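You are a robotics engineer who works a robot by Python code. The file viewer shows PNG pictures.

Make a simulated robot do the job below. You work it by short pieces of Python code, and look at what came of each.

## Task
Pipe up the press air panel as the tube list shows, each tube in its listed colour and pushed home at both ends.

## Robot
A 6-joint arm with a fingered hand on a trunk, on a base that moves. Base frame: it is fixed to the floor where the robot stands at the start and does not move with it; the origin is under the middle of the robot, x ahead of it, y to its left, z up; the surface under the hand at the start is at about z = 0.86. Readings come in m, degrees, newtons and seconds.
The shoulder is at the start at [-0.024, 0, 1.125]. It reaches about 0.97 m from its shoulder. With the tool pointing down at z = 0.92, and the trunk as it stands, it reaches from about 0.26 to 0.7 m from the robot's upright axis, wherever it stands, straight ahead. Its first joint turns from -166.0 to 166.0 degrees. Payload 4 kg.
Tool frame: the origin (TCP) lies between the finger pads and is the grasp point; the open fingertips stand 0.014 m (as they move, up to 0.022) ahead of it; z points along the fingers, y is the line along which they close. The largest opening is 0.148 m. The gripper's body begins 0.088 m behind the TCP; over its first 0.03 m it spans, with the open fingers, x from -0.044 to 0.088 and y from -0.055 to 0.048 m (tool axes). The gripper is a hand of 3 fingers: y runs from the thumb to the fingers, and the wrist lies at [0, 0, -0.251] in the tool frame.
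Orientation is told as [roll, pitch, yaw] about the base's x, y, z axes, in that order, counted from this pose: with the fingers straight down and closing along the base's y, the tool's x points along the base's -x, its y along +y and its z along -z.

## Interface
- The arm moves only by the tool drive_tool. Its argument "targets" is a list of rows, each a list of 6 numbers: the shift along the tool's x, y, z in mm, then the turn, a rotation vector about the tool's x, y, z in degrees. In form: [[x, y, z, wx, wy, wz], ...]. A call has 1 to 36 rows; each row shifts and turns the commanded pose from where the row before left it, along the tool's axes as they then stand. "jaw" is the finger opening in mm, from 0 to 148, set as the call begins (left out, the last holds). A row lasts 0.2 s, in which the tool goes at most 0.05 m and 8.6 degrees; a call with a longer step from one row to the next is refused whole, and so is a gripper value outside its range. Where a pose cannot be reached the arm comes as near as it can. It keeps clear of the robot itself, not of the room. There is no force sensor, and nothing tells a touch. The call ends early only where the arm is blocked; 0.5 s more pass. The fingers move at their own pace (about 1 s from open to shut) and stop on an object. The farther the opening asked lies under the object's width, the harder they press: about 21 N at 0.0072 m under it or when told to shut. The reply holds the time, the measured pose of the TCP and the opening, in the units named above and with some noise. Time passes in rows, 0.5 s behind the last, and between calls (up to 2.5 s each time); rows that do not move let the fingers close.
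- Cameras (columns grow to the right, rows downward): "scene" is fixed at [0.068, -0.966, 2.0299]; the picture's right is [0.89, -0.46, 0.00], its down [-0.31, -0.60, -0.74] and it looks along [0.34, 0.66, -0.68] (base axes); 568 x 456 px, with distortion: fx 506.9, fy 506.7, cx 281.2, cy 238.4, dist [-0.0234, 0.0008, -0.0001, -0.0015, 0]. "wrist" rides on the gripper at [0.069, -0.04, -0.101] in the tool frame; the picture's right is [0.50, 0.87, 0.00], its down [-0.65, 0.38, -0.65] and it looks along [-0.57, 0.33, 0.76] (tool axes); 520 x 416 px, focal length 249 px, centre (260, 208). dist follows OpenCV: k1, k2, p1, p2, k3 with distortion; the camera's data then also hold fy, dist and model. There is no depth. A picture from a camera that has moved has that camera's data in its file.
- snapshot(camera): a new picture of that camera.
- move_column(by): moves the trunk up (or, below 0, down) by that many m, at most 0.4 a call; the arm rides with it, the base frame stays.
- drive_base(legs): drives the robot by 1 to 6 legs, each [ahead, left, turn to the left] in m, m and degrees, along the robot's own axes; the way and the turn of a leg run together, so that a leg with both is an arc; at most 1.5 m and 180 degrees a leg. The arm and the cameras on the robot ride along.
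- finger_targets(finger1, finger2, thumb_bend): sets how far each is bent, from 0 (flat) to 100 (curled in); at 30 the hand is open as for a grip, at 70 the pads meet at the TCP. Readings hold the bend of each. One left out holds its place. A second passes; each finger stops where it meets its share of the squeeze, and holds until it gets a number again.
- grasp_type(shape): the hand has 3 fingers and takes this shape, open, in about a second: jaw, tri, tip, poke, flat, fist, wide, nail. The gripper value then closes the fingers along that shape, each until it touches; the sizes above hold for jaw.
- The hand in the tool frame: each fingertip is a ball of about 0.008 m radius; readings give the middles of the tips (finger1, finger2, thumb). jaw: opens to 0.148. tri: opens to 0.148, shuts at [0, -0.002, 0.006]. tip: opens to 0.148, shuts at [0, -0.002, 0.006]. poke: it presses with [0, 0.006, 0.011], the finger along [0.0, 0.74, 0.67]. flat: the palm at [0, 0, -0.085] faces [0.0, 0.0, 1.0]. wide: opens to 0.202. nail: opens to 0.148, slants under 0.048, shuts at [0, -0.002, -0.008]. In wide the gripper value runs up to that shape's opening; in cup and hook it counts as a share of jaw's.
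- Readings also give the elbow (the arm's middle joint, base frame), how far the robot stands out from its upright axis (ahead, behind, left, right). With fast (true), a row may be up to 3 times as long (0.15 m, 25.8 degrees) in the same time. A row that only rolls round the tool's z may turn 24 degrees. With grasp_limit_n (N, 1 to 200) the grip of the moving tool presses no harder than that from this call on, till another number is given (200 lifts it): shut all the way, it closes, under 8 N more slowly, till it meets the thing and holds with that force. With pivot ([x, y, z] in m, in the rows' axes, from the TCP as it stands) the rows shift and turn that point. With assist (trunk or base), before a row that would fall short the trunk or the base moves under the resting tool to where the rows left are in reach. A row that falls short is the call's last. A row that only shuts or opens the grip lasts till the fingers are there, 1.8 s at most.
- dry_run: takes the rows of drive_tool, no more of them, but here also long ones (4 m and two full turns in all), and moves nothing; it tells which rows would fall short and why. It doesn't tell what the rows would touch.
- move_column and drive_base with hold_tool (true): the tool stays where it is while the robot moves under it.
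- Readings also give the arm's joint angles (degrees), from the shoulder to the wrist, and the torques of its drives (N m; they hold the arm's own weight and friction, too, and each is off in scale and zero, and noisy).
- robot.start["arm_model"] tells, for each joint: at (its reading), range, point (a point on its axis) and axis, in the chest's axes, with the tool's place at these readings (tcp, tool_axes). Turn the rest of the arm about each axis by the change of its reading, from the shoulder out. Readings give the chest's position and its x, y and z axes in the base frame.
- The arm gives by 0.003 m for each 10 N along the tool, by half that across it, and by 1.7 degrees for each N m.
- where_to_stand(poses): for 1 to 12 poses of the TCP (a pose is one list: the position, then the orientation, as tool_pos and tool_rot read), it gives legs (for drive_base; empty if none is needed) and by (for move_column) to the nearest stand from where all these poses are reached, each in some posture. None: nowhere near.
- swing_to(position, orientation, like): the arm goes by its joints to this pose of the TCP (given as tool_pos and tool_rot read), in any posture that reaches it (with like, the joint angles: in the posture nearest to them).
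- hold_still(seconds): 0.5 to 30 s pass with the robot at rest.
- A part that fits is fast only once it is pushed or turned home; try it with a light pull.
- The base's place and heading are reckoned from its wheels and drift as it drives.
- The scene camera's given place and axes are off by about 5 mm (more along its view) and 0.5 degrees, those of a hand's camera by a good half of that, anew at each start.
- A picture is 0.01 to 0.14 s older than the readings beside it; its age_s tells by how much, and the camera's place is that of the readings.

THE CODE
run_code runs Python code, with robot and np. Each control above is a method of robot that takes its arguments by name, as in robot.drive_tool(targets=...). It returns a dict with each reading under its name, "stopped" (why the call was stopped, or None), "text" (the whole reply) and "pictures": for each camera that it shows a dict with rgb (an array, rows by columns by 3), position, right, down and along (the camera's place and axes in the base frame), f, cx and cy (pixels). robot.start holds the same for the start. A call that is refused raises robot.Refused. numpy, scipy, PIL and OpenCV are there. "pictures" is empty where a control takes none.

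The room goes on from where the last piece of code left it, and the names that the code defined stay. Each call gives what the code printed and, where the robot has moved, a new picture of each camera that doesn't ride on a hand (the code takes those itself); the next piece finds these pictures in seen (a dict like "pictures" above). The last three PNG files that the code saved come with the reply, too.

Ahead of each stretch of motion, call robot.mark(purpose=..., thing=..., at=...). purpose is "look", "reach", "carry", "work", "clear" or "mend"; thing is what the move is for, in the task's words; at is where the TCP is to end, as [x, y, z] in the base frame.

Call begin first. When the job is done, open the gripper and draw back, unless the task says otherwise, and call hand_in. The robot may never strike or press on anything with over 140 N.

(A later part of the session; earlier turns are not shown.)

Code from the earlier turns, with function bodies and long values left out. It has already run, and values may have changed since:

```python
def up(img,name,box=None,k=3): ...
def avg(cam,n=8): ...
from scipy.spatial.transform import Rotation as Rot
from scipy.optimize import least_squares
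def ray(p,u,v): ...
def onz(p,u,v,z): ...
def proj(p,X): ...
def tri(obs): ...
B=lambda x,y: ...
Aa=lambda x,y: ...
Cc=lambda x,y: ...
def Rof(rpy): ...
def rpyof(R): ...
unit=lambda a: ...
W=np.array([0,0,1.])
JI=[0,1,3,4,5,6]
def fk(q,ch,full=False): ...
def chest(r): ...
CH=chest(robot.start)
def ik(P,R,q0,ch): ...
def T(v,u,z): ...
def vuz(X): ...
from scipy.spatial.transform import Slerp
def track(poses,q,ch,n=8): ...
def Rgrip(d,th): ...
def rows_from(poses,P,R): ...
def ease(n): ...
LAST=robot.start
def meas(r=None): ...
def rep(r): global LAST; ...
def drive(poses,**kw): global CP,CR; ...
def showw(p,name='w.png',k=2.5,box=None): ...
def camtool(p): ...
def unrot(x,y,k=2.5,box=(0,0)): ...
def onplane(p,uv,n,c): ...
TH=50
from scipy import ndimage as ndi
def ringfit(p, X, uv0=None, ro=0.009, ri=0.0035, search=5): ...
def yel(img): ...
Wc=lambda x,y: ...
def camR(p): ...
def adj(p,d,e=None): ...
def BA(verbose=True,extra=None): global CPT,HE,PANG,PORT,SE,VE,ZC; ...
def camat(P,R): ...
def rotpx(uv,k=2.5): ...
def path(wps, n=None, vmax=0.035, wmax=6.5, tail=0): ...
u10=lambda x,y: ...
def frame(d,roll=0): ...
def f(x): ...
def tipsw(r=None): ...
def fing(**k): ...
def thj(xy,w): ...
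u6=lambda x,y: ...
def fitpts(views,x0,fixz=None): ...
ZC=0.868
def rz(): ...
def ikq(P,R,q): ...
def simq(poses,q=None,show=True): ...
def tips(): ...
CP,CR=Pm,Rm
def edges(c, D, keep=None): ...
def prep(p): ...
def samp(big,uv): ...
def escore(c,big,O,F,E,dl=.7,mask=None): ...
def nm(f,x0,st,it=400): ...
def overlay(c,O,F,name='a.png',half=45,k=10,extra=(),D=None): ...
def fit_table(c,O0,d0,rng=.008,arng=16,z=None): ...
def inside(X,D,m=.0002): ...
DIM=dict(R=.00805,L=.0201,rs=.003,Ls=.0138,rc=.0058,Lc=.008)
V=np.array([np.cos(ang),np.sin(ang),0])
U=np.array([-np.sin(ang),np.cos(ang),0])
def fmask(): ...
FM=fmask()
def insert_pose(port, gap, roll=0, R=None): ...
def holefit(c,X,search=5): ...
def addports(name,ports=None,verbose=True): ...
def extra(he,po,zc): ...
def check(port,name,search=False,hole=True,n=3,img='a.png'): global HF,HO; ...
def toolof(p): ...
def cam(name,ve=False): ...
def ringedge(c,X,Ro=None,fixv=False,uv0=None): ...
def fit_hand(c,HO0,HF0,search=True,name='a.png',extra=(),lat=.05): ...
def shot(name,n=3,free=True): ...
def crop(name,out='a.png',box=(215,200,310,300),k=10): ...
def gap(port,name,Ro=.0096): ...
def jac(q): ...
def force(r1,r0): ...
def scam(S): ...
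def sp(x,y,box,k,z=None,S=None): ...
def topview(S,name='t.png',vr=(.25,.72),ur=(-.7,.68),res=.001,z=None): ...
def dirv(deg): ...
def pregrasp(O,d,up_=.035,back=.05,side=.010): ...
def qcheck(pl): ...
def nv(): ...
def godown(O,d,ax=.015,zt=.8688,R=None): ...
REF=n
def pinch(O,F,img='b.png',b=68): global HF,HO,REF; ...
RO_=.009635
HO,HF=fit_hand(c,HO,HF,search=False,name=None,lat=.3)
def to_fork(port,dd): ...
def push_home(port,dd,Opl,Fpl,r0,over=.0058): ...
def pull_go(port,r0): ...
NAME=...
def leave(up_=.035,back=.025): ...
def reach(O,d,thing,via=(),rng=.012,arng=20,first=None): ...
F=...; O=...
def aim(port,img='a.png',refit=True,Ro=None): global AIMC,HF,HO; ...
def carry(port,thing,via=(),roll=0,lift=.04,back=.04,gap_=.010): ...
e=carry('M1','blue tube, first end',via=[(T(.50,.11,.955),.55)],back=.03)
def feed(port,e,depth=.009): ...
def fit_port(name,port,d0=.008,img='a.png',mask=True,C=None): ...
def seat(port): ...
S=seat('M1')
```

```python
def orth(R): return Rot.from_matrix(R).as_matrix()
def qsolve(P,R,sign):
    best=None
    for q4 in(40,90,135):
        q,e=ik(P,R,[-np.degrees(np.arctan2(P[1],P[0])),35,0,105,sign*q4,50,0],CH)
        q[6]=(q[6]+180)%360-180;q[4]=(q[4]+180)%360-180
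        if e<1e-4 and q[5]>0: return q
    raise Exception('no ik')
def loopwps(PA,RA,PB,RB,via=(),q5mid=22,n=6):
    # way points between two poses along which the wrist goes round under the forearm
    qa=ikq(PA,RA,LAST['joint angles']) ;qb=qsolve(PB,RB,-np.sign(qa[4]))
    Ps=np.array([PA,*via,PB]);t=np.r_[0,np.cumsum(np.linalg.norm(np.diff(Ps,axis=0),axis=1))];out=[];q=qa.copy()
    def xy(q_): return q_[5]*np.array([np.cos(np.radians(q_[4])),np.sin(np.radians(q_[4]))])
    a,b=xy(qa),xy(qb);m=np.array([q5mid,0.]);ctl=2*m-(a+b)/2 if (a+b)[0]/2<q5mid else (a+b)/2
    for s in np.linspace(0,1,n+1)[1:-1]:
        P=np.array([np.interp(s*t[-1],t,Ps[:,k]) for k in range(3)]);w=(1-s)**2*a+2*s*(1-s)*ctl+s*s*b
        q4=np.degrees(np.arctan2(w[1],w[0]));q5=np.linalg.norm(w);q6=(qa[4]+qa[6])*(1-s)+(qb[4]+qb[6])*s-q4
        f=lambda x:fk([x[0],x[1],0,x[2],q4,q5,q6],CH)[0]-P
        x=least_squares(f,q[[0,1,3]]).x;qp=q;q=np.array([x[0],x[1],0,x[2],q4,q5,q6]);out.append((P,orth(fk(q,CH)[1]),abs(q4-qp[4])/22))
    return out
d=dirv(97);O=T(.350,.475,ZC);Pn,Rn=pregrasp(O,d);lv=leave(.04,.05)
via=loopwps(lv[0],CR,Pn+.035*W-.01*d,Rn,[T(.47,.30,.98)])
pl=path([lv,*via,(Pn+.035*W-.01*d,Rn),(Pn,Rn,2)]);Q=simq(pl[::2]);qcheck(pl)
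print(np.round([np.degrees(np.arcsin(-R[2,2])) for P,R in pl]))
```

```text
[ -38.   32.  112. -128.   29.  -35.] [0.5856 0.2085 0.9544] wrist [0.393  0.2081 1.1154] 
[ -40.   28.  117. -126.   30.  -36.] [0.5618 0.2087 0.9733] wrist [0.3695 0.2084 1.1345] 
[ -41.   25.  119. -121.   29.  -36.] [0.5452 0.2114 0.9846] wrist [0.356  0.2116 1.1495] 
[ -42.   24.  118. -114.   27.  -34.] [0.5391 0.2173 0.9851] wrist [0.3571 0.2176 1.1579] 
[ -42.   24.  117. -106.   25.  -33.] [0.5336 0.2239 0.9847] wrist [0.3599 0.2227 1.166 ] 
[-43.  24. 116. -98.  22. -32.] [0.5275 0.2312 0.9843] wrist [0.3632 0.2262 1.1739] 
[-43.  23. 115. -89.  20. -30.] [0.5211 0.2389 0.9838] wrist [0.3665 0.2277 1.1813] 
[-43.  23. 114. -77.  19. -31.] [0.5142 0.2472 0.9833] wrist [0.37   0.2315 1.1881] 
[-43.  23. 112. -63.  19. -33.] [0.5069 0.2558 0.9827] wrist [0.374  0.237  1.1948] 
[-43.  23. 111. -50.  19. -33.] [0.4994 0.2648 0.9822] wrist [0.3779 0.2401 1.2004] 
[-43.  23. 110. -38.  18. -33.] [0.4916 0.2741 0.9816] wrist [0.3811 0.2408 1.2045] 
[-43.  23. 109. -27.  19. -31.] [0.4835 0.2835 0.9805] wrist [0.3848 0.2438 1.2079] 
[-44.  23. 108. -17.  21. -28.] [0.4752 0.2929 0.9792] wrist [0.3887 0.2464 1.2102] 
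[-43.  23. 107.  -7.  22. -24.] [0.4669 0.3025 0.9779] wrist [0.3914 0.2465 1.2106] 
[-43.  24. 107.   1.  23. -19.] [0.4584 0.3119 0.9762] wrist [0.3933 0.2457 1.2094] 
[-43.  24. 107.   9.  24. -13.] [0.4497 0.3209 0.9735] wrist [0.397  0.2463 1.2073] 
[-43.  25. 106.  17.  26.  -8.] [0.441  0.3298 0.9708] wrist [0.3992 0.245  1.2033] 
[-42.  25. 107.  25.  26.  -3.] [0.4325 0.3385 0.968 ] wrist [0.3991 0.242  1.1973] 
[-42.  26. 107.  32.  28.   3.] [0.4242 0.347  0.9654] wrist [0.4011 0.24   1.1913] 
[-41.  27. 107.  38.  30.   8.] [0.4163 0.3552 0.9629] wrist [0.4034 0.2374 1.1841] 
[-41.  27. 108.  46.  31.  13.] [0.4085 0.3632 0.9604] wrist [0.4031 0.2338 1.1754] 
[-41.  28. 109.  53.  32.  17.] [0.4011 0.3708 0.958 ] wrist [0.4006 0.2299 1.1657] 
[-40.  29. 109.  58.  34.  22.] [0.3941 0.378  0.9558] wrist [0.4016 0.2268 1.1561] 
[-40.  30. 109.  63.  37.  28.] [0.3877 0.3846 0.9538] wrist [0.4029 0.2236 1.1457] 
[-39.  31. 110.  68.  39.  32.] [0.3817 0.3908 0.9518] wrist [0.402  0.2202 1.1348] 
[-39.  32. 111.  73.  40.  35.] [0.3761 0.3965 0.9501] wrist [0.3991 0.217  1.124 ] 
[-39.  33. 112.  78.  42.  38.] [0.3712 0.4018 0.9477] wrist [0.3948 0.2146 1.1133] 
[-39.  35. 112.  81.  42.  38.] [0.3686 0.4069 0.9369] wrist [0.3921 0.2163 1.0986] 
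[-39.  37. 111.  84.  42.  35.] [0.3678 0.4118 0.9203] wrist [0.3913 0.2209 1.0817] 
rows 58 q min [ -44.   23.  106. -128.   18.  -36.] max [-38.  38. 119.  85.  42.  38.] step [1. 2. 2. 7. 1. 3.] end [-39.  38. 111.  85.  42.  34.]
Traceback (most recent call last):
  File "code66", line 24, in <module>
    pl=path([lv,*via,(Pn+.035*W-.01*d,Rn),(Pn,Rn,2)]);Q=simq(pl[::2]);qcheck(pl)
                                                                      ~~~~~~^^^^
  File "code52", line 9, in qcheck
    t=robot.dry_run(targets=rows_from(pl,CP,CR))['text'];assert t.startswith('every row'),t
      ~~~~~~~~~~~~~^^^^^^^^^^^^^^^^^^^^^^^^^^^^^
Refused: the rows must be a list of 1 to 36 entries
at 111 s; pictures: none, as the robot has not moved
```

```python
def qside(P,R,flip):
    for q4,q6 in((-90,-30),(-60,-60),(-130,-30),(90,30),(130,0)):
        q,e=ik(P,R,[-np.degrees(np.arctan2(P[1],P[0])),35,0,105,q4,50,q6],CH)
        if e<1e-4:
            if (q[5]<0)!=flip: q[4]+=180;q[5]*=-1;q[6]+=180
            q[4]=(q[4]+180)%360-180;q[6]=(q[6]+180)%360-180;return ik(P,R,q,CH)[0]
    raise Exception('no ik')
def jpath(wps,tail=0):
    # way points (P,R,least rows,flipped); the position runs straight, the wrist's joints run evenly
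    q0_=ikq(CP,CR,LAST['joint angles']);Ps=[CP];Qs=[q0_];Rs=[CR];m=[]
    for w in wps:
        Ps.append(np.array(w[0]));Rs.append(w[1]);m.append(w[2]);Qs.append(None if w[1] is None else qside(w[0],w[1],w[3]))
    dist=np.r_[0,np.cumsum(np.linalg.norm(np.diff(Ps,axis=0),axis=1))];kn=[i for i,q in enumerate(Qs) if q is not None]
    Qs=np.array([[np.interp(dist[i],dist[kn],[Qs[j][k] for j in kn]) for k in range(7)] for i in range(len(Ps))])
    def solve(P,qg):
        x=least_squares(lambda x:fk([x[0],x[1],0,x[2],*qg[4:]],CH)[0]-P,qg[[0,1,3]]).x;q=np.array([x[0],x[1],0,x[2],*qg[4:]]);return orth(fk(q,CH)[1]),q
    Rs=[solve(P,q)[0] for P,q in zip(Ps,Qs)]
    L=[max(np.linalg.norm(Ps[i+1]-Ps[i])/.035,np.degrees(Rot.from_matrix(Rs[i].T@Rs[i+1]).magnitude())/6.3,m[i]) for i in range(len(wps))];t=np.r_[0,np.cumsum(L)];n=int(np.ceil(t[-1]*1.2))
    while True:
        out=[];QQ=[]
        for s in ease(n):
            x=s*t[-1];h=min(.8,x,t[-1]-x);xs=np.clip(x+np.linspace(-h,h,5),0,t[-1]);f=lambda A:np.array([np.interp(xs,t,np.array(A)[:,k]).mean() for k in range(len(A[0]))])
            P=f(Ps);R,q=solve(P,f(Qs));out.append((P,R));QQ.append(q)
        out[-1]=(np.array(wps[-1][0]),wps[-1][1]);rw=np.array(rows_from(out,CP,CR))
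        if np.linalg.norm(rw[:,3:],axis=1).max()<8.4 and np.linalg.norm(rw[:,:3],axis=1).max()<48: break
        n+=1
    QQ=np.array(QQ)[:,JI];print('rows',n,'q min',np.round(QQ.min(0)),'max',np.round(QQ.max(0)),'end',np.round(QQ[-1]),'pitch',np.round([np.degrees(np.arcsin(-R[2,2])) for P,R in out[::3]]))
    return out+[out[-1]]*tail,QQ
pl,QQ=jpath([(lv[0],CR,2,False),(T(.47,.30,.98),None,1,None),(Pn+.035*W-.01*d,Rn,1,True),(Pn,Rn,2,True)])
print(np.round(QQ[::2]));print(robot.dry_run(targets=rows_from(pl,CP,CR))['text'])
```

```text
rows 25 q min [ -41.   21.  111. -128.  -42. -146.] max [-38.  38. 120. -95.  30. -35.] end [ -40.   38.  111.  -95.  -42. -146.] pitch [40. 41. 48. 53. 55. 53. 46. 40. 40.]
[[ -38.   32.  112. -128.   29.  -35.]
 [ -40.   27.  117. -125.   30.  -37.]
 [ -41.   24.  120. -123.   26.  -43.]
 [ -41.   22.  119. -120.   18.  -54.]
 [ -41.   21.  119. -117.   10.  -66.]
 [ -41.   21.  118. -114.    1.  -79.]
 [ -41.   21.  117. -111.   -8.  -92.]
 [ -40.   23.  116. -108.  -17. -105.]
 [ -39.   26.  115. -105.  -26. -117.]
 [ -39.   29.  114. -103.  -34. -128.]
 [ -39.   32.  112. -100.  -41. -138.]
 [ -39.   36.  112.  -98.  -42. -143.]
 [ -40.   38.  111.  -95.  -42. -146.]]
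every row is in reach
fingertips at the last pose, as now bent (base frame): [[0.292, 0.485, 0.901], [0.255, 0.472, 0.901], [0.285, 0.445, 0.913]]
at 111 s; pictures: scene
```

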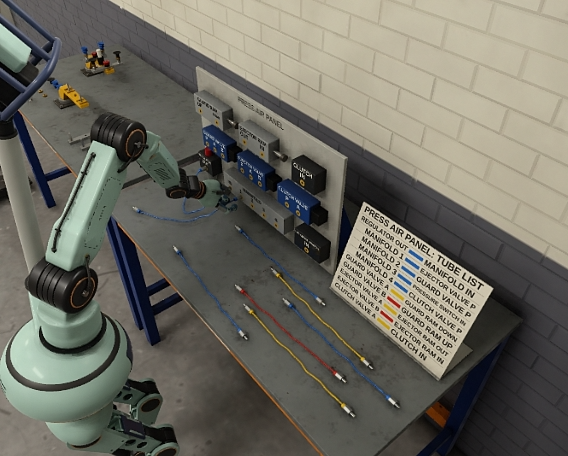

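```python
def run(pl):
    global CH
    t=robot.dry_run(targets=rows_from(pl[:36],CP,CR))['text'];assert t.startswith('every row'),t
    for i in range(0,len(pl),36):
        r=drive(pl[i:i+36]);assert not r['stopped'] and np.linalg.norm(meas()[0]-CP)<.006
    CH=chest(r);return r
def look_plug(O,d,rng=.012,arng=20):
    n=nv();shot(n);c=cam(n);showw(c,k=2);O,F=fit_table(c,O,d,rng,arng);overlay(c,O,F,k=8);return O,F
robot.mark(purpose='reach',thing='blue tube, second end for EJECTOR VALVE P',at=[float(x) for x in O-.014*d+.013*W])
run(pl);O,F=look_plug(O,d)
```

```text
t 116.4 stop None tcp [0.3668 0.4142 0.9116] err mm [-0.7  0.3 -1.1] deg [-0.31  0.06 -0.19] q [ -39.7   37.8  111.1  -95.2  -41.3 -145.4] tq [ -1.57 -20.36  -3.92   0.48  -0.52   0.  ] bend [62.0, 62.0, 96.0] op 0.0264
plug [0.3511 0.4731 0.8677] dir 100.2 roll 21.3 score 7.02
at 116 s; pictures: scene, w.png, a.png
```

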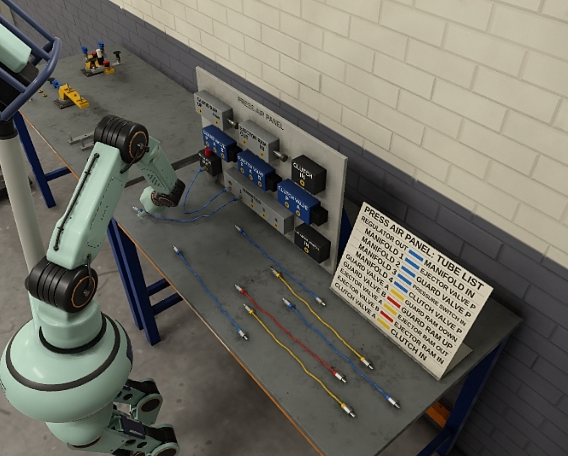

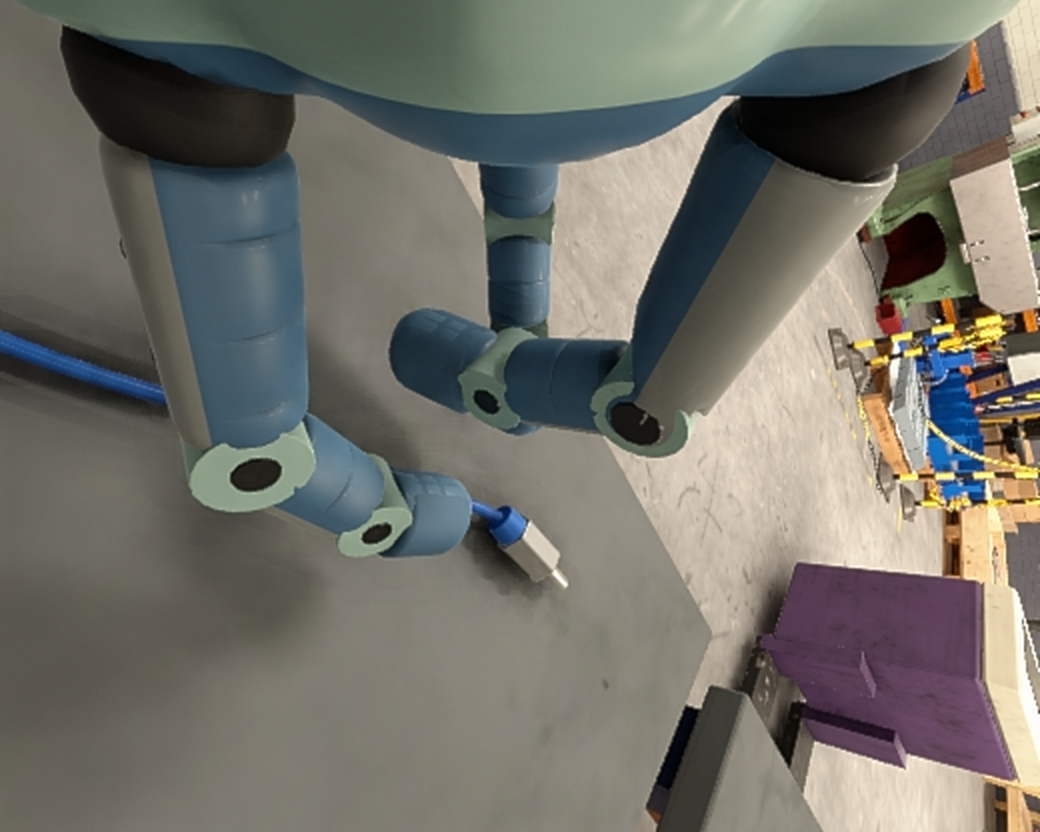

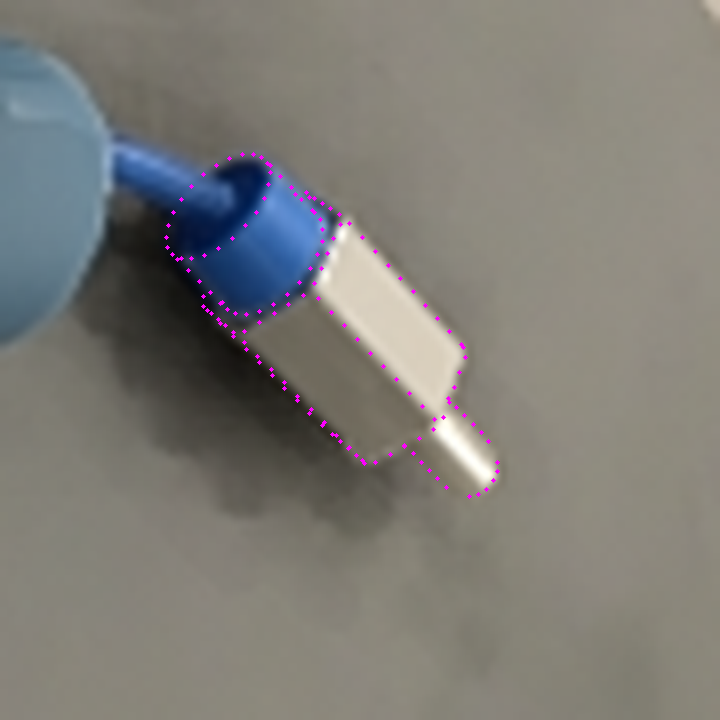

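```python
def pinch(O,F,img='b.png',b=68):
    global HO,HF,REF
    r=fing(finger1=b,finger2=b);t=np.array(r['fingertips']);g=np.linalg.norm(t[0]-t[1]);print('tip distance %.1f'%(g*1000));assert .022<g<.031
    n=nv();shot(n);c=cam(n);P,R=c['T'];HO,HF=fit_hand(c,R.T@(O+.001*W+.002*F[:,0]-P),R.T@F,name=img,lat=.15);REF=n
def carry(port,thing,via=(),roll=0,lift=.04,back=.04,gap_=.010,flip=False):
    Pi,Ri=insert_pose(port,gap_,roll);f0=LAST['joint angles'][5]<0
    pl,QQ=jpath([(CP+lift*W,CR,2,f0),*[(w,None,1,None) for w in via],(Pi-back*V,Ri,1,flip),(Pi,Ri,2.5,flip)],tail=1)
    assert np.abs(QQ[:,3]).max()<160 and np.abs(QQ[:,5]).max()<170
    robot.mark(purpose='carry',thing=thing+' to '+NAME[port],at=[float(x) for x in Pi])
    run(pl);tips();return aim(port)
godown(O,F[:,0],zt=.8682);pinch(O,F)
e=carry('EP','blue tube, second end',via=[T(.45,.32,1.04)],back=.045)
S=avg('scene',3);up(S['rgb'],'s.png',(100,100,300,280),6)
```

```text
t 117.7 stop None tcp [0.3533 0.4565 0.8814] err mm [-0.3 -3.   0.9] deg [-0.18 -0.13 -0.02] q [ -44.1   43.8  106.   -93.6  -40.5 -146.6] tq [ -1.29 -21.39  -4.17   0.46  -0.62   0.05] bend [62.0, 62.0, 96.0] op 0.0263
pinch vs plug: along -20.0 left 1.2 up 0.9 force [-0.  -1.2  1.5]
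t 119.0 stop None tcp [0.3535 0.4564 0.8815] err mm [-0.1 -3.2  1. ] deg [-0.18 -0.13 -0.02] q [ -44.1   43.8  106.   -93.5  -40.5 -146.7] tq [ -1.84 -20.85  -4.08   0.4   -0.67   0.07] bend [66.0, 66.0, 96.0] op 0.0277
tips [[-5.1, 12.9, 6.9], [-5.7, -12.9, 6.6], [-25.6, -0.3, -27.1]] world [[0.3658, 0.4606, 0.8732], [0.3405, 0.4554, 0.8729], [0.3598, 0.4197, 0.8794]]
tip distance 25.8
held: score 7.35 pitch up 2.0 yaw left 3.2 roll 16.3; pinch in plug frame [-19.4   0.2   8. ] tip(tool) [11.  -3.9 36.4] spread [2.2, 2.4, 2.3, 1.0]
rows 26 q min [ -44.   11.  106.  -97.  -41. -145.] max [-38.  43. 121. -85.  25. -72.] end [-38.  19. 108. -85.  24. -79.] pitch [40. 41. 46. 49. 49. 48. 45. 42. 42.]
t 124.8 stop None tcp [0.5939 0.1872 1.0761] err mm [-0.2 -0.7 -0.7] deg [-0.14  0.13  0.04] q [-37.7  18.8 107.5 -85.2  24.3 -79. ] tq [ -1.28 -17.02  -7.13  -0.2    0.36   0.05] bend [66.0, 66.0, 96.0] op 0.0269
tips [[-6.0, 12.9, 7.6], [-7.9, -12.2, 7.0], [-25.6, -0.3, -27.1]] world [[0.5948, 0.1742, 1.0666], [0.5945, 0.1994, 1.0655], [0.5567, 0.1896, 1.0753]]
held: score 6.43 pitch up 0.8 yaw left 3.0 roll 16.2; pinch in plug frame [-18.9   0.7   5.3] tip(tool) [10.4 -2.2 35.4] spread []
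W57 ring R 9.31 n 72 ring-map [-0.  -0.4  0.2] size-plane 3.3 tip shift [-1.2 -1.7  0.2] 
port - tip mm [11.52  1.34  0.53] axis left -0.2 up -1.2 deg
at 125 s; pictures: scene, b.png, a.png, s.png
```

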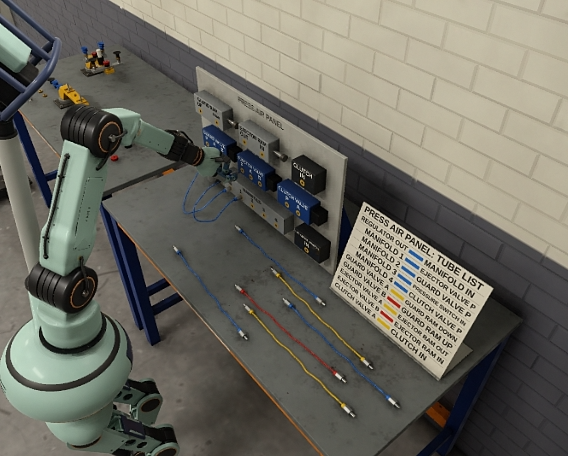

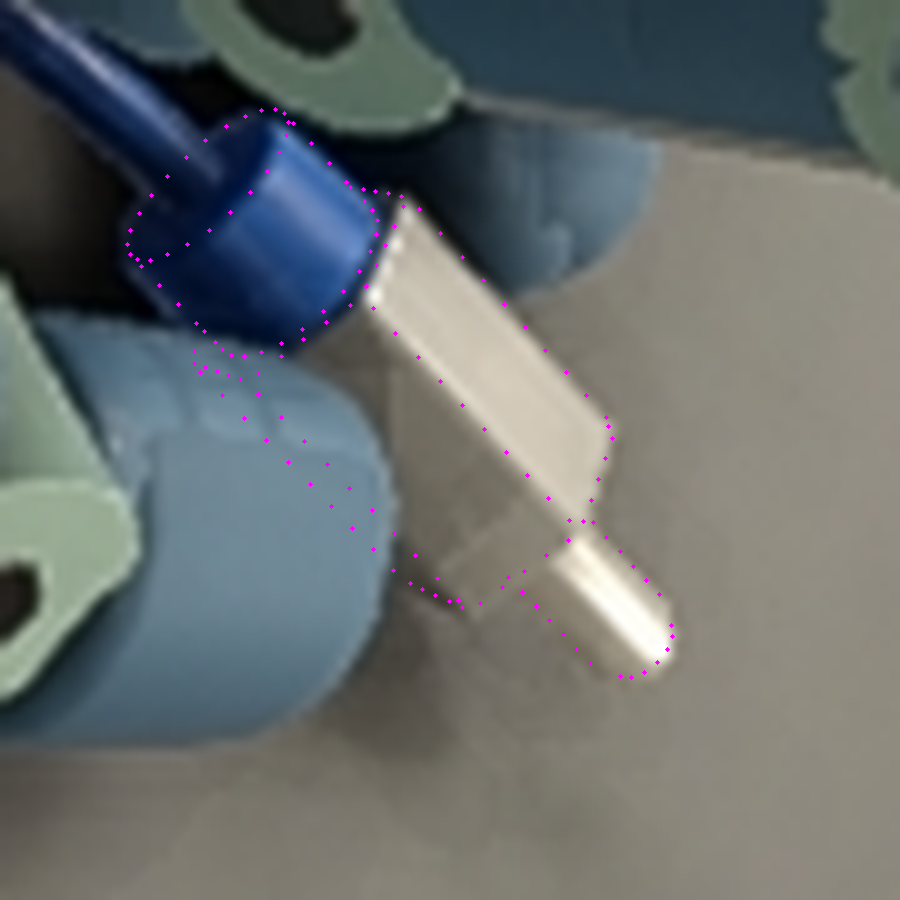

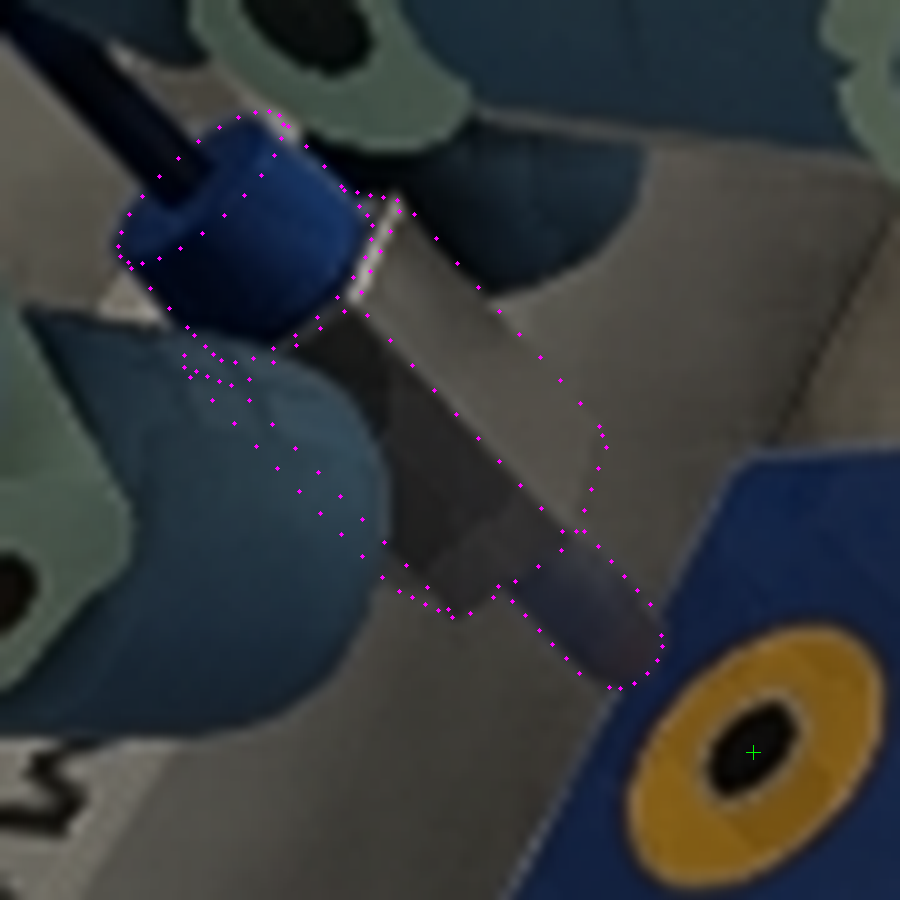

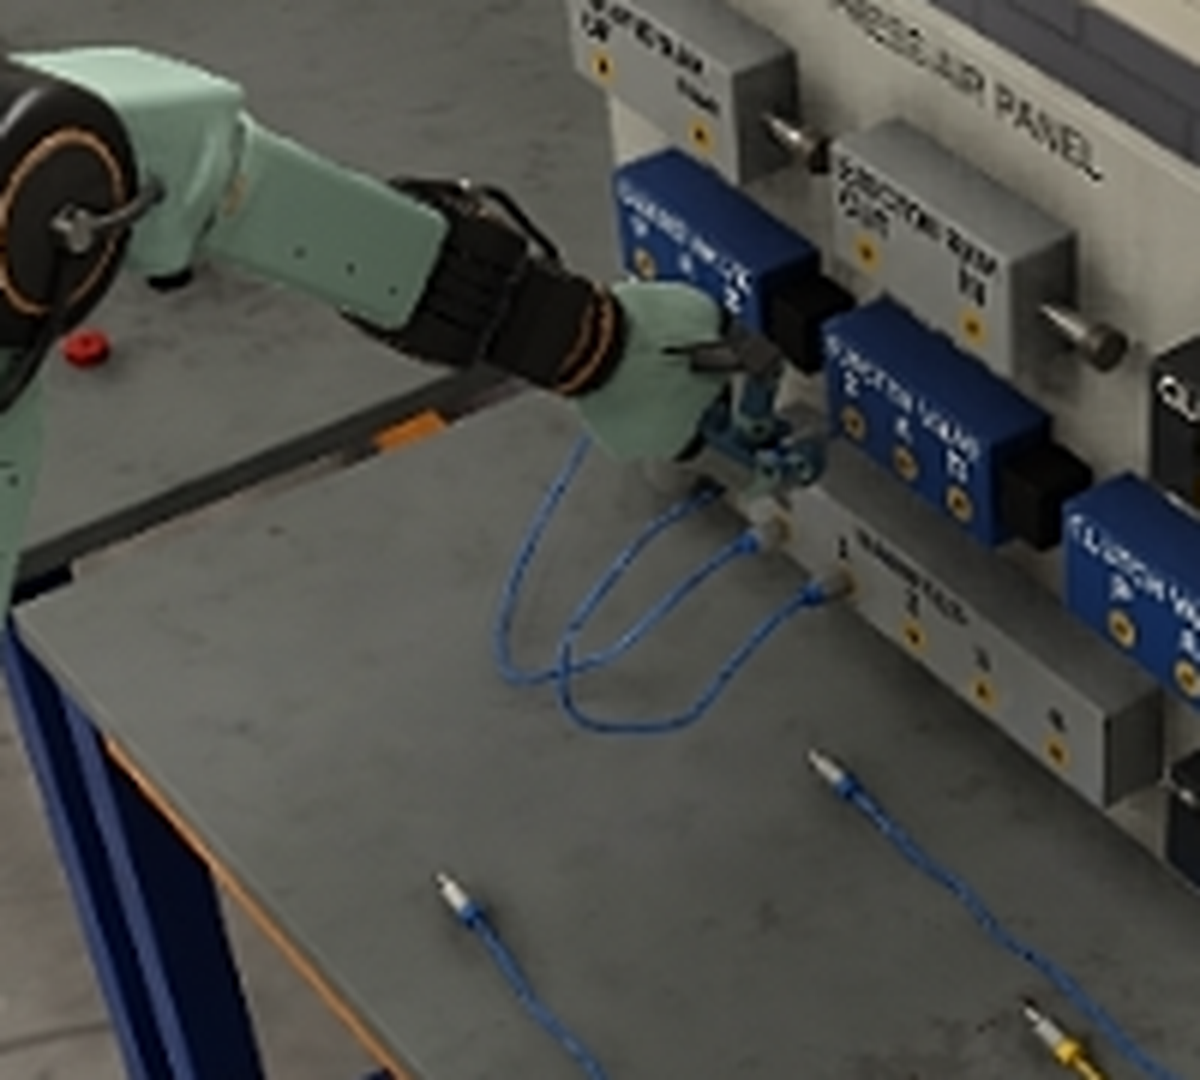

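```python
def ringedge(c,X,Ro=None,fixv=False,uv0=None):
    img=np.asarray(c['rgb'],np.float32);Y=img[...,0]*.6+img[...,1]*.4-img[...,2]
    uv=ringfit(c,X,uv0,search=5)[0];C=onplane(c,uv,V,X@V);R_=Ro or .0095;th=np.arange(72)*np.pi/36;dirs=np.cos(th)[:,None]*U+np.sin(th)[:,None]*W
    if np.linalg.norm(C-X)>.0035: C=X.copy()
    for it in range(2):
        rr=np.linspace(R_-.0024,R_+.0024,49);pts=[]
        for dd in dirs:
            q=proj(c,C+rr[:,None]*dd);y=ndi.map_coordinates(Y,[q[:,1],q[:,0]],order=1,mode='nearest');hi,lo=y[5:16].mean(),y[-10:].mean()
            if hi<30 or hi-lo<.5*hi or q.min()<1 or q[:,0].max()>518 or q[:,1].max()>414: continue
            m=(hi+lo)/2;k=np.where((y[:-1]>=m)&(y[1:]<m))[0]
            if len(k)!=1: continue
            k=k[0];pts.append(q[k]+(q[k+1]-q[k])*(y[k]-m)/(y[k]-y[k+1]))
        pts=np.array(pts)
        if len(pts)<10: return X.copy(),0,0,1
        rays=np.array([ray(c,*q) for q in pts])
        def res(x):
            Q=c['position']+rays*((x[0]-c['position']@V)/(rays@V))[:,None];r=np.hypot(Q@U-x[1],Q[:,2]-x[2])
            return np.r_[(r-x[3])/.0001,(x[3]-Ro)/1e-6 if Ro else (x[0]-X@V)/1e-6,0 if Ro or len(pts)>50 else (x[3]-.0096)/.00002]
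        s=least_squares(res,[*vuz(C),R_],loss='cauchy',x_scale=.001);C=T(*s.x[:3]);R_=s.x[3]
    return C,R_,len(pts),np.median(np.abs(s.fun))*.1
for vn,n in(('W57','EP'),('W48','M1'),('W39','RO'),('W54','M1')):
    C,R_,k,_=ringedge(cam(vn),PORT[n]);print(vn,np.round(vuz(C-PORT[n])*1000,2),R_,k)
dd=feed('EP',e)
```

```text
W57 [-0.   -0.44  0.18] 0.009748001412949413 72
W48 [-0.   -0.37  0.38] 0.009675604123757363 72
W39 [-0.   -0.61 -0.66] 0.009829182965366313 72
W54 [-0.   -0.27  0.18] 0.009621058832307568 39
t 125.8 stop None tcp [0.6037 0.1897 1.0776] err mm [-0.7  0.5  0.3] deg [-0.24  0.13  0.04] q [-37.3  19.9 105.3 -83.   24.1 -81.6] tq [ -1.15 -17.86  -6.88  -0.35   0.19   0.08] bend [66.0, 66.0, 95.0] op 0.0271
W58 ring R 9.80 n 64 ring-map [-0.5 -0.1  0.5] size-plane -1.6 tip shift [0. 0. 0.] 
port - tip mm [ 0.59 -0.46 -0.09] axis left -0.2 up -1.3 deg
t 126.8 stop None tcp [0.6107 0.1895 1.0782] err mm [-3.3  0.6  1. ] deg [-0.13  0.23  0.04] q [-36.9  20.8 103.8 -81.4  23.8 -83.6] tq [ -0.79 -18.12  -8.38  -0.45   0.39   0.03] bend [65.0, 66.0, 96.0] op 0.0268
force [ 1.5 -0.5  1.1]
tips [[-6.7, 13.4, 8.2], [-7.8, -11.5, 6.6], [-25.6, -0.3, -27.1]] world [[0.6116, 0.176, 1.0678], [0.611, 0.2009, 1.0679], [0.5735, 0.1918, 1.0774]]
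W59 shoulder off face 9.3 mm roll,pitch,yaw [17.5 -0.6 -0.2] score 7.34 pinch in plug [-18.2  -2.    8. ] ring-map [-0.   0.7 -1. ]
at 127 s; pictures: scene, c.png, a.png
```

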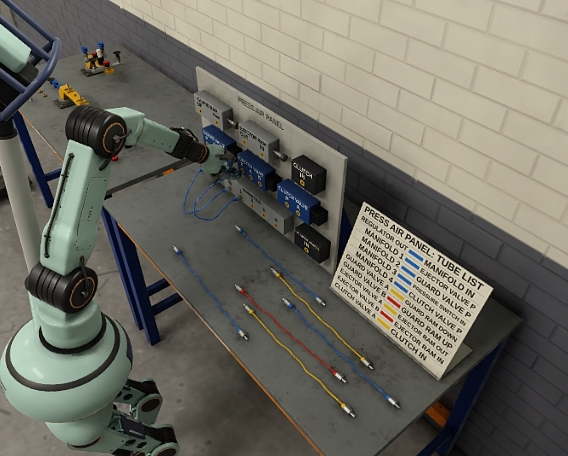

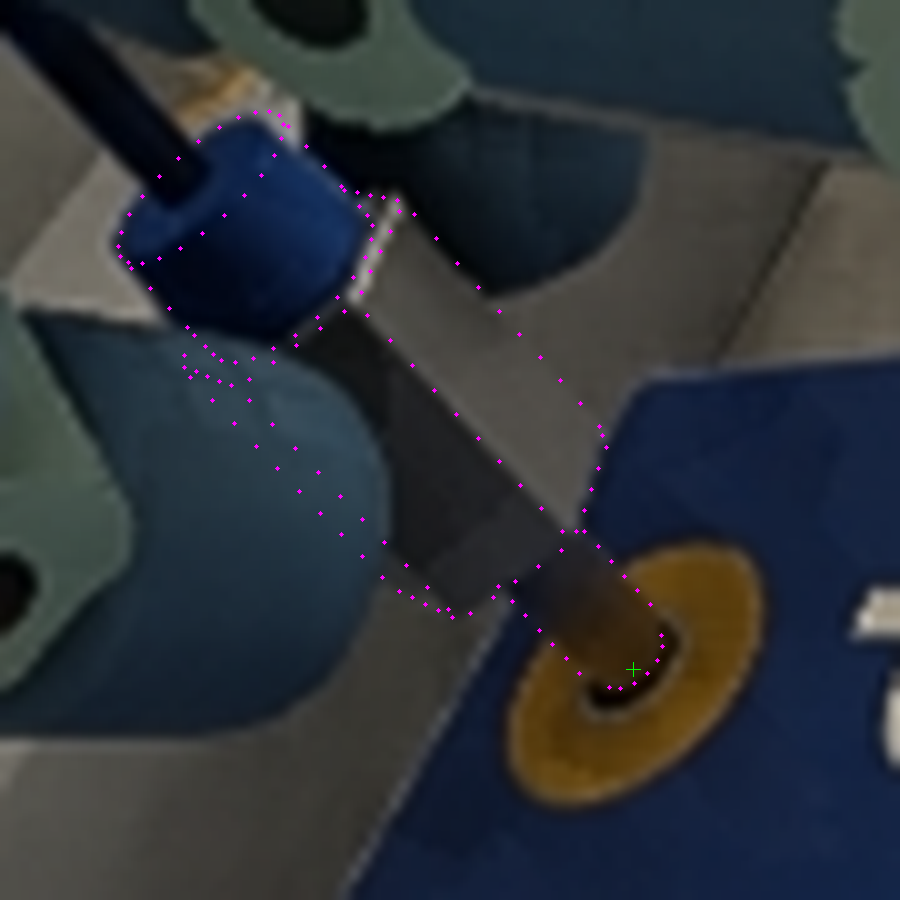

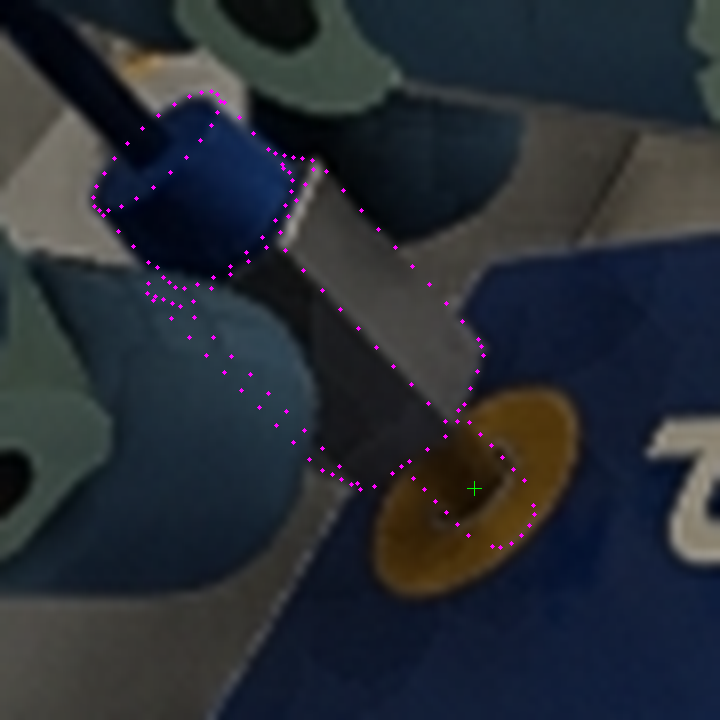

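```python
RRING={n:(.00983 if n in('RO','PS','CI') else .00977 if n[0] in 'GEC' and n[1] in 'PAB' else .00969) for n in PORT}
_aim=aim
def aim(port,img='a.png',refit=True): return _aim(port,img,refit,RRING[port])
def topup(dd):
    if dd>.0082:
        g=dd-.0058;drive([(CP+k*g*V,CR) for k in(.6,1)])
topup(dd);S=seat('EP')
```

```text
t 128.1 stop None tcp [0.6153 0.1898 1.0791] err mm [-2.2  1.   1.9] deg [-0.14  0.13  0.24] q [-36.7  21.2 102.9 -80.4  23.6 -84.8] tq [ -0.17 -17.35  -7.37  -0.37   0.28   0.08] bend [66.0, 66.0, 96.0] op 0.0263
t 129.5 stop None tcp [0.6176 0.1884 1.0781] err mm [ 0.  -0.4  0.9] deg [-0.14  0.03  0.04] q [-36.6  21.3 102.8 -80.8  23.7 -84.4] tq [ -1.27 -18.11  -6.83  -0.24   0.18   0.09] bend [62.0, 62.0, 95.0] op 0.0273
tips [[-11.2, 20.2, 5.3], [-10.3, -20.0, 6.0], [-25.1, -0.1, -29.1]] world [[0.6129, 0.1684, 1.0663], [0.6163, 0.2085, 1.0664], [0.5792, 0.1906, 1.0789]]
W60 shoulder off face 6.6 mm roll,pitch,yaw [17.7 -5.  -2.4] score 6.71 pinch in plug [-17.6  -2.1   7.5] ring-map [-0.   0.2 -0.4]
to fork [-23.5   1.7 -10.5]
t 130.6 stop None tcp [0.5937 0.1911 1.0661] err mm [-0.3  0.5 -0.6] deg [-0.14  0.03  0.14] q [-37.9  19.9 107.8 -88.2  24.4 -75.5] tq [ -0.9  -17.16  -7.12  -0.18   0.3    0.06] bend [62.0, 62.0, 97.0] op 0.0263
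t 131.8 stop None tcp [0.5937 0.1911 1.0661] err mm [-0.3  0.5 -0.6] deg [-0.14  0.13  0.14] q [-37.9  19.9 107.8 -88.   24.4 -75.7] tq [ -0.9  -17.68  -7.04  -0.28   0.34   0.07] bend [69.0, 69.0, 99.0] op 0.0256
tips [[-5.2, 8.5, 7.1], [-4.1, -8.6, 7.6], [-24.8, -0.3, -27.8]] world [[0.595, 0.1824, 1.0575], [0.5971, 0.1995, 1.0579], [0.5565, 0.1934, 1.0663]]
W61 shoulder off face 6.1 mm roll,pitch,yaw [17.  -5.4 -2.2] score 6.25 pinch in plug [-36.8  -0.4   1.1] ring-map [-0.  -0.   0.7]
t 133.2 stop None tcp [0.6017 0.1902 1.068 ] err mm [-6.  -0.4  1.3] deg [-0.23  0.33  0.14] q [-37.3  20.9 105.7 -85.3  23.9 -78.9] tq [  1.2  -20.86 -13.53  -1.47   0.48   0.02] bend [70.0, 70.0, 97.0] op 0.0302
push 13.7 mm, force [14.3  0.8  3.7]
tips [[-3.1, 7.5, 6.5], [-2.7, -7.8, 5.6], [-24.4, -0.8, -32.8]] world [[0.604, 0.1825, 1.0614], [0.6044, 0.1978, 1.0622], [0.5611, 0.1932, 1.072]]
W62 shoulder off face 0.3 mm roll,pitch,yaw [18.7  0.  -0.5] score 6.00 pinch in plug [-35.1  -0.1   0.2] ring-map [-0.   0.4 -0.4]
t 134.3 stop None tcp [0.5971 0.1902 1.0679] err mm [ 1.4 -0.3  1.2] deg [-0.25 -0.07  0.14] q [-37.6  20.1 107.2 -87.7  24.2 -76.3] tq [ -1.58 -16.91  -5.23   0.04   0.32   0.11] bend [68.0, 68.0, 96.0] op 0.0297
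pull [-4.6 -0.4  0.3]
t 135.7 stop None tcp [0.5938 0.1896 1.066 ] err mm [-1.9 -0.9 -0.7] deg [-0.14  0.03 -0.06] q [-37.7  19.9 107.5 -87.8  24.3 -76.1] tq [ -1.16 -17.18  -6.54  -0.25   0.32   0.08] bend [62.0, 62.0, 95.0] op 0.0293
tips [[-11.0, 20.1, 6.1], [-11.9, -19.7, 5.1], [-24.9, -0.1, -31.3]] world [[0.5898, 0.1697, 1.0538], [0.5908, 0.2095, 1.0537], [0.554, 0.192, 1.0684]]
W63 shoulder off face -0.0 mm roll,pitch,yaw [19.7 -0.5 -0.1] score 6.18 pinch in plug [-47.7   0.2  -5.2] ring-map [-0.   0.4 -0.8]
at 136 s; pictures: scene, b.png, a.png, t.png
```

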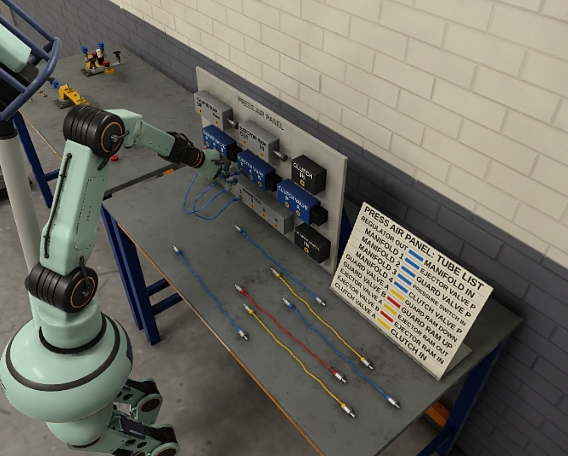

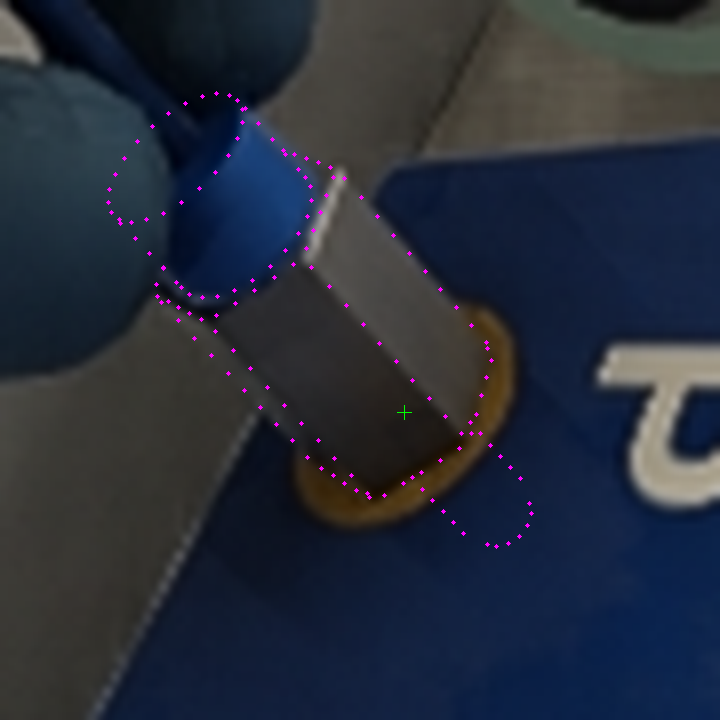

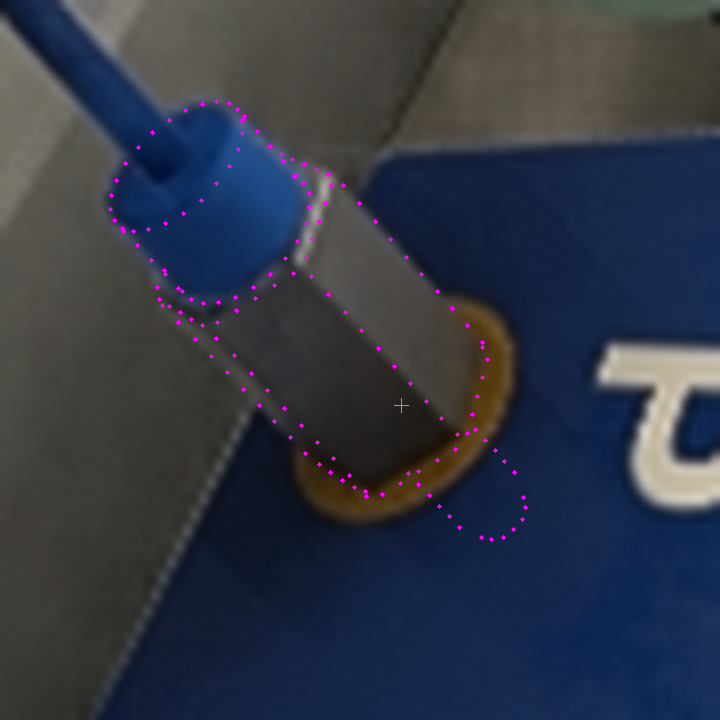

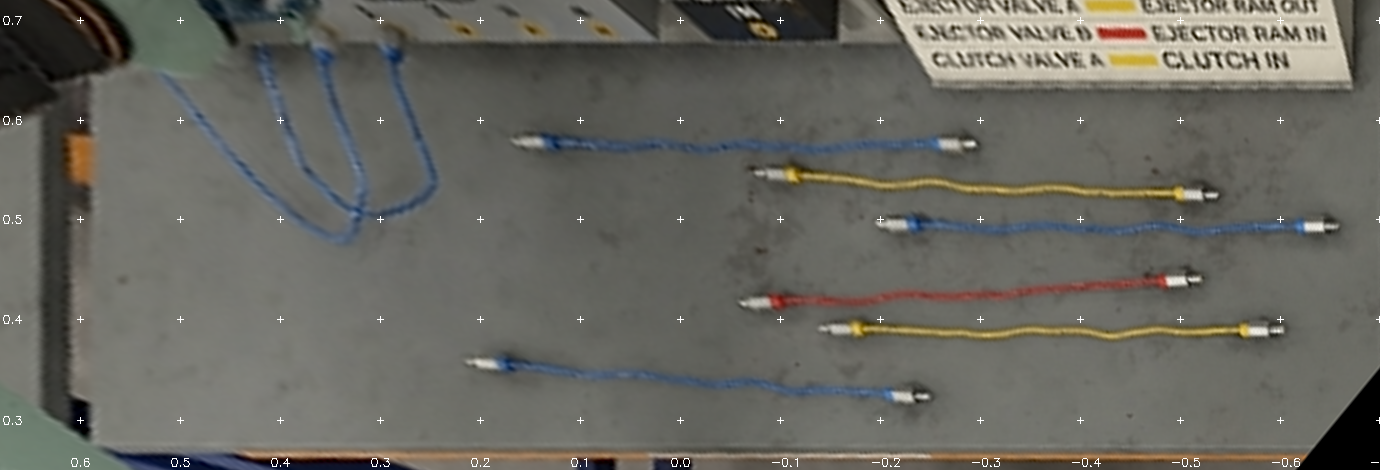

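```python
for port in('M2','M3','M4','PS','CP','CA','EA','EB','GP','GB','GU','GD','EO','EI','CI'):
    s=port+' '
    for roll in(-40,-25,-12,0,12,25,40):
        R=Rot.from_rotvec(V*np.radians(roll)).as_matrix()@Rgrip(V,TH);P=PORT[port]-.035*V+.012*W;q=qside(P,R,False)
        s+='| %d: %d %d %d '%(roll,q[4],q[5],q[6])
    print(s)
print(vuz(Rot.from_rotvec(V*np.radians(25)).as_matrix()@Rgrip(V,TH)[:,2]))
```

```text
M2 | -40: -105 52 -81 | -25: -111 41 -68 | -12: -122 32 -50 | 0: -142 25 -26 | 12: -169 24 4 | 25: 165 29 35 | 40: 148 40 58 
M3 | -40: -114 50 -76 | -25: -122 38 -62 | -12: -136 29 -42 | 0: -158 24 -15 | 12: 173 25 16 | 25: 151 31 43 | 40: 136 42 63 
M4 | -40: -124 47 -71 | -25: -134 35 -55 | -12: -151 27 -33 | 0: -176 23 -4 | 12: 157 26 26 | 25: 137 33 51 | 40: 125 44 68 
PS | -40: -148 41 -61 | -25: -164 30 -39 | -12: 170 24 -9 | 0: 142 24 23 | 12: 121 30 49 | 25: 109 39 67 | 40: 102 50 82 
CP | -40: -116 36 -88 | -25: -120 22 -77 | -12: -138 10 -52 | 0: 146 7 28 | 12: 110 16 71 | 25: 102 28 85 | 40: 102 41 94 
CA | -40: -125 32 -83 | -25: -133 18 -68 | -12: -171 8 -23 | 0: 117 11 54 | 12: 99 21 78 | 25: 95 33 89 | 40: 95 46 97 
EA | -40: -93 51 -99 | -25: -92 38 -91 | -12: -95 27 -81 | 0: -104 16 -65 | 12: -145 9 -19 | 25: 151 13 50 | 40: 134 27 75 
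EB | -40: -98 47 -97 | -25: -98 34 -88 | -12: -102 23 -78 | 0: -117 12 -56 | 12: 179 8 12 | 25: 133 17 64 | 40: 124 31 82 
GP | -40: -72 71 -120 | -25: -69 59 -108 | -12: -69 49 -98 | 0: -71 38 -87 | 12: -77 28 -72 | 25: -98 18 -43 | 40: -150 16 17 
GB | -40: -79 63 -110 | -25: -77 51 -100 | -12: -77 41 -91 | 0: -81 30 -79 | 12: -92 20 -61 | 25: -129 13 -17 | 40: 177 18 44 
GU | -40: -67 80 -138 | -25: -61 70 -126 | -12: -57 59 -117 | 0: -54 49 -108 | 12: -53 38 -99 | 25: -56 25 -87 | 40: -77 11 -55 
GD | -40: -71 69 -127 | -25: -65 59 -119 | -12: -61 49 -112 | 0: -57 39 -106 | 12: -55 28 -100 | 25: -55 16 -91 | 40: -122 2 -14 
EO | -40: -78 55 -121 | -25: -71 44 -117 | -12: -63 34 -115 | 0: -54 24 -116 | 12: -38 14 -124 | 25: 25 6 179 | 40: 97 15 117 
EI | -40: -83 46 -120 | -25: -73 35 -119 | -12: -60 24 -123 | 0: -39 15 -136 | 12: 8 10 -176 | 25: 63 15 135 | 40: 89 27 119 
CI | -40: -94 24 -119 | -25: -64 13 -140 | -12: 1 10 162 | 0: 41 17 130 | 12: 58 27 121 | 25: 69 37 119 | 40: 78 48 121 
[ 0.766   0.2717 -0.5826]
at 136 s; pictures: none, as the robot has not moved
```

```python
for n_,(v,u,a) in dict(b4L=(.358,.197,83),b4R=(.325,-.235,-97),b3L=(.578,.15,62),b3R=(.576,-.2,-78),b5L=(.495,-.21,90),b5R=(.47,-.38,-100),r1L=(.418,-.075,93),y2L=(.39,-.155,90),y1L=(.545,-.086,88),y1R=(.525,-.52,-92),r1R=(.44,-.505,-87),y2R=(.39,-.585,-90)).items():
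    d=dirv(a);O_=T(v,u,ZC);s=n_
    for P,R in(pregrasp(O_,d),(O_-.015*d+.013*W,Rgrip(d,50))):
        try: q=qside(P,R,False);s+=' | %s'%np.round(q[JI])
        except Exception as ex: s+=' | none'
    print(s)
```

```text
b4L | [ -2.  29. 131.  77.  52.  16.] | [-10.  34. 132.  88.  49.   9.]
b4R | [-14.  29. 130. -72.  55. -16.] | [ -7.  35. 128. -81.  52. -12.]
b3L | [ -2.  38. 105.  81.  47.  39.] | [ -8.  43. 102.  88.  44.  37.]
b3R | [-16.  43.  96. -71.  56. -43.] | [-12.  48.  90. -74.  53. -44.]
b5L | [ 30.  71.  35.  39. 104.  44.] | [27. 64. 55. 39. 92. 38.]
b5R | [  2.  43.  94. -67.  56. -44.] | [  7.  48.  89. -70.  53. -45.]
r1L | [24. 47. 87. 40. 80. 29.] | [20. 46. 95. 43. 73. 25.]
y2L | [32. 50. 81. 37. 85. 27.] | [29. 49. 91. 39. 77. 23.]
y1L | [19. 60. 57. 44. 88. 45.] | [16. 58. 67. 46. 80. 41.]
y1R | [ 14.  51.  76. -70.  46. -62.] | [ 18.  59.  66. -68.  45. -67.]
r1R | [ 18.  40. 102. -92.  38. -42.] | [ 22.  47.  93. -92.  36. -45.]
y2R | [ 28.  42.  99. -94.  34. -44.] | [ 30.  50.  88. -93.  32. -49.]
at 136 s; pictures: none, as the robot has not moved
```

```python
O=T(.358,.197,ZC)
for th in(45,50,55):
    for a in(73,78,83,88,93):
        d=dirv(a);q=qside(O-.015*d+.013*W,Rgrip(d,th),True);print(th,a,np.round(q[JI]))
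```

```text
45 73 [ -13.   30.  138.  -77.  -42. -174.]
45 78 [ -12.   31.  135.  -85.  -42. -170.]
45 83 [ -12.   31.  132.  -93.  -43. -167.]
45 88 [ -12.   32.  129. -101.  -44. -163.]
45 93 [ -12.   33.  126. -107.  -46. -161.]
50 73 [ -11.   33.  138.  -76.  -48. -178.]
50 78 [ -10.   33.  135.  -84.  -48. -174.]
50 83 [ -10.   34.  132.  -92.  -49. -171.]
50 88 [  -9.   35.  128.  -99.  -50. -167.]
50 93 [ -10.   36.  125. -106.  -51. -164.]
55 73 [ -8.  36. 138. -76. -54. 179.]
55 78 [  -8.   36.  134.  -84.  -54. -178.]
55 83 [  -7.   37.  131.  -91.  -54. -174.]
55 88 [  -7.   38.  127.  -98.  -55. -171.]
55 93 [  -8.   38.  124. -105.  -56. -168.]
at 136 s; pictures: none, as the robot has not moved
```

```python
def reach(O,d,thing,flip,via=(),dg=None,first=None,**k):
    Pn,Rn=pregrasp(O,d if dg is None else dg,**k);lv=first or leave(.04,.03);f0=LAST['joint angles'][5]<0
    pl,QQ=jpath([(lv[0],lv[1],2,f0),*[(w,None,1,None) if not isinstance(w,tuple) else w for w in via],(Pn+.035*W-.005*d,Rn,1,flip),(Pn,Rn,2,flip)])
    assert np.abs(QQ[:,3]).max()<160 and np.abs(QQ[:,5]).max()<170 and np.abs(QQ[:,4]).max()<112
    robot.mark(purpose='reach',thing=thing,at=[float(x) for x in O-.014*d+.013*W])
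    run(pl);return look_plug(O,d)
O,F=reach(T(.358,.197,ZC),dirv(83),'blue tube for MANIFOLD 2 - GUARD VALVE P',True,via=[T(.46,.10,1.06)],dg=dirv(89))
```

```text
rows 24 q min [ -39.    1.  108. -113.  -55. -160.] max [ -2.  30. 133. -81.  25. -78.] end [  -3.   30.  126. -111.  -54. -160.] pitch [42. 43. 45. 48. 50. 50. 44. 40.]
t 141.0 stop None tcp [0.366  0.1322 0.9147] err mm [-0.9 -1.9  2. ] deg [-0.   -0.2  -0.19] q [  -2.5   30.3  126.1 -110.7  -53.8 -160.3] tq [ -0.07 -17.19  -2.31   0.34  -0.64   0.12] bend [62.0, 62.0, 94.0] op 0.0265
plug [0.3584 0.1973 0.8677] dir 86.7 roll 3.8 score 6.84
at 141 s; pictures: scene, w.png, a.png
```

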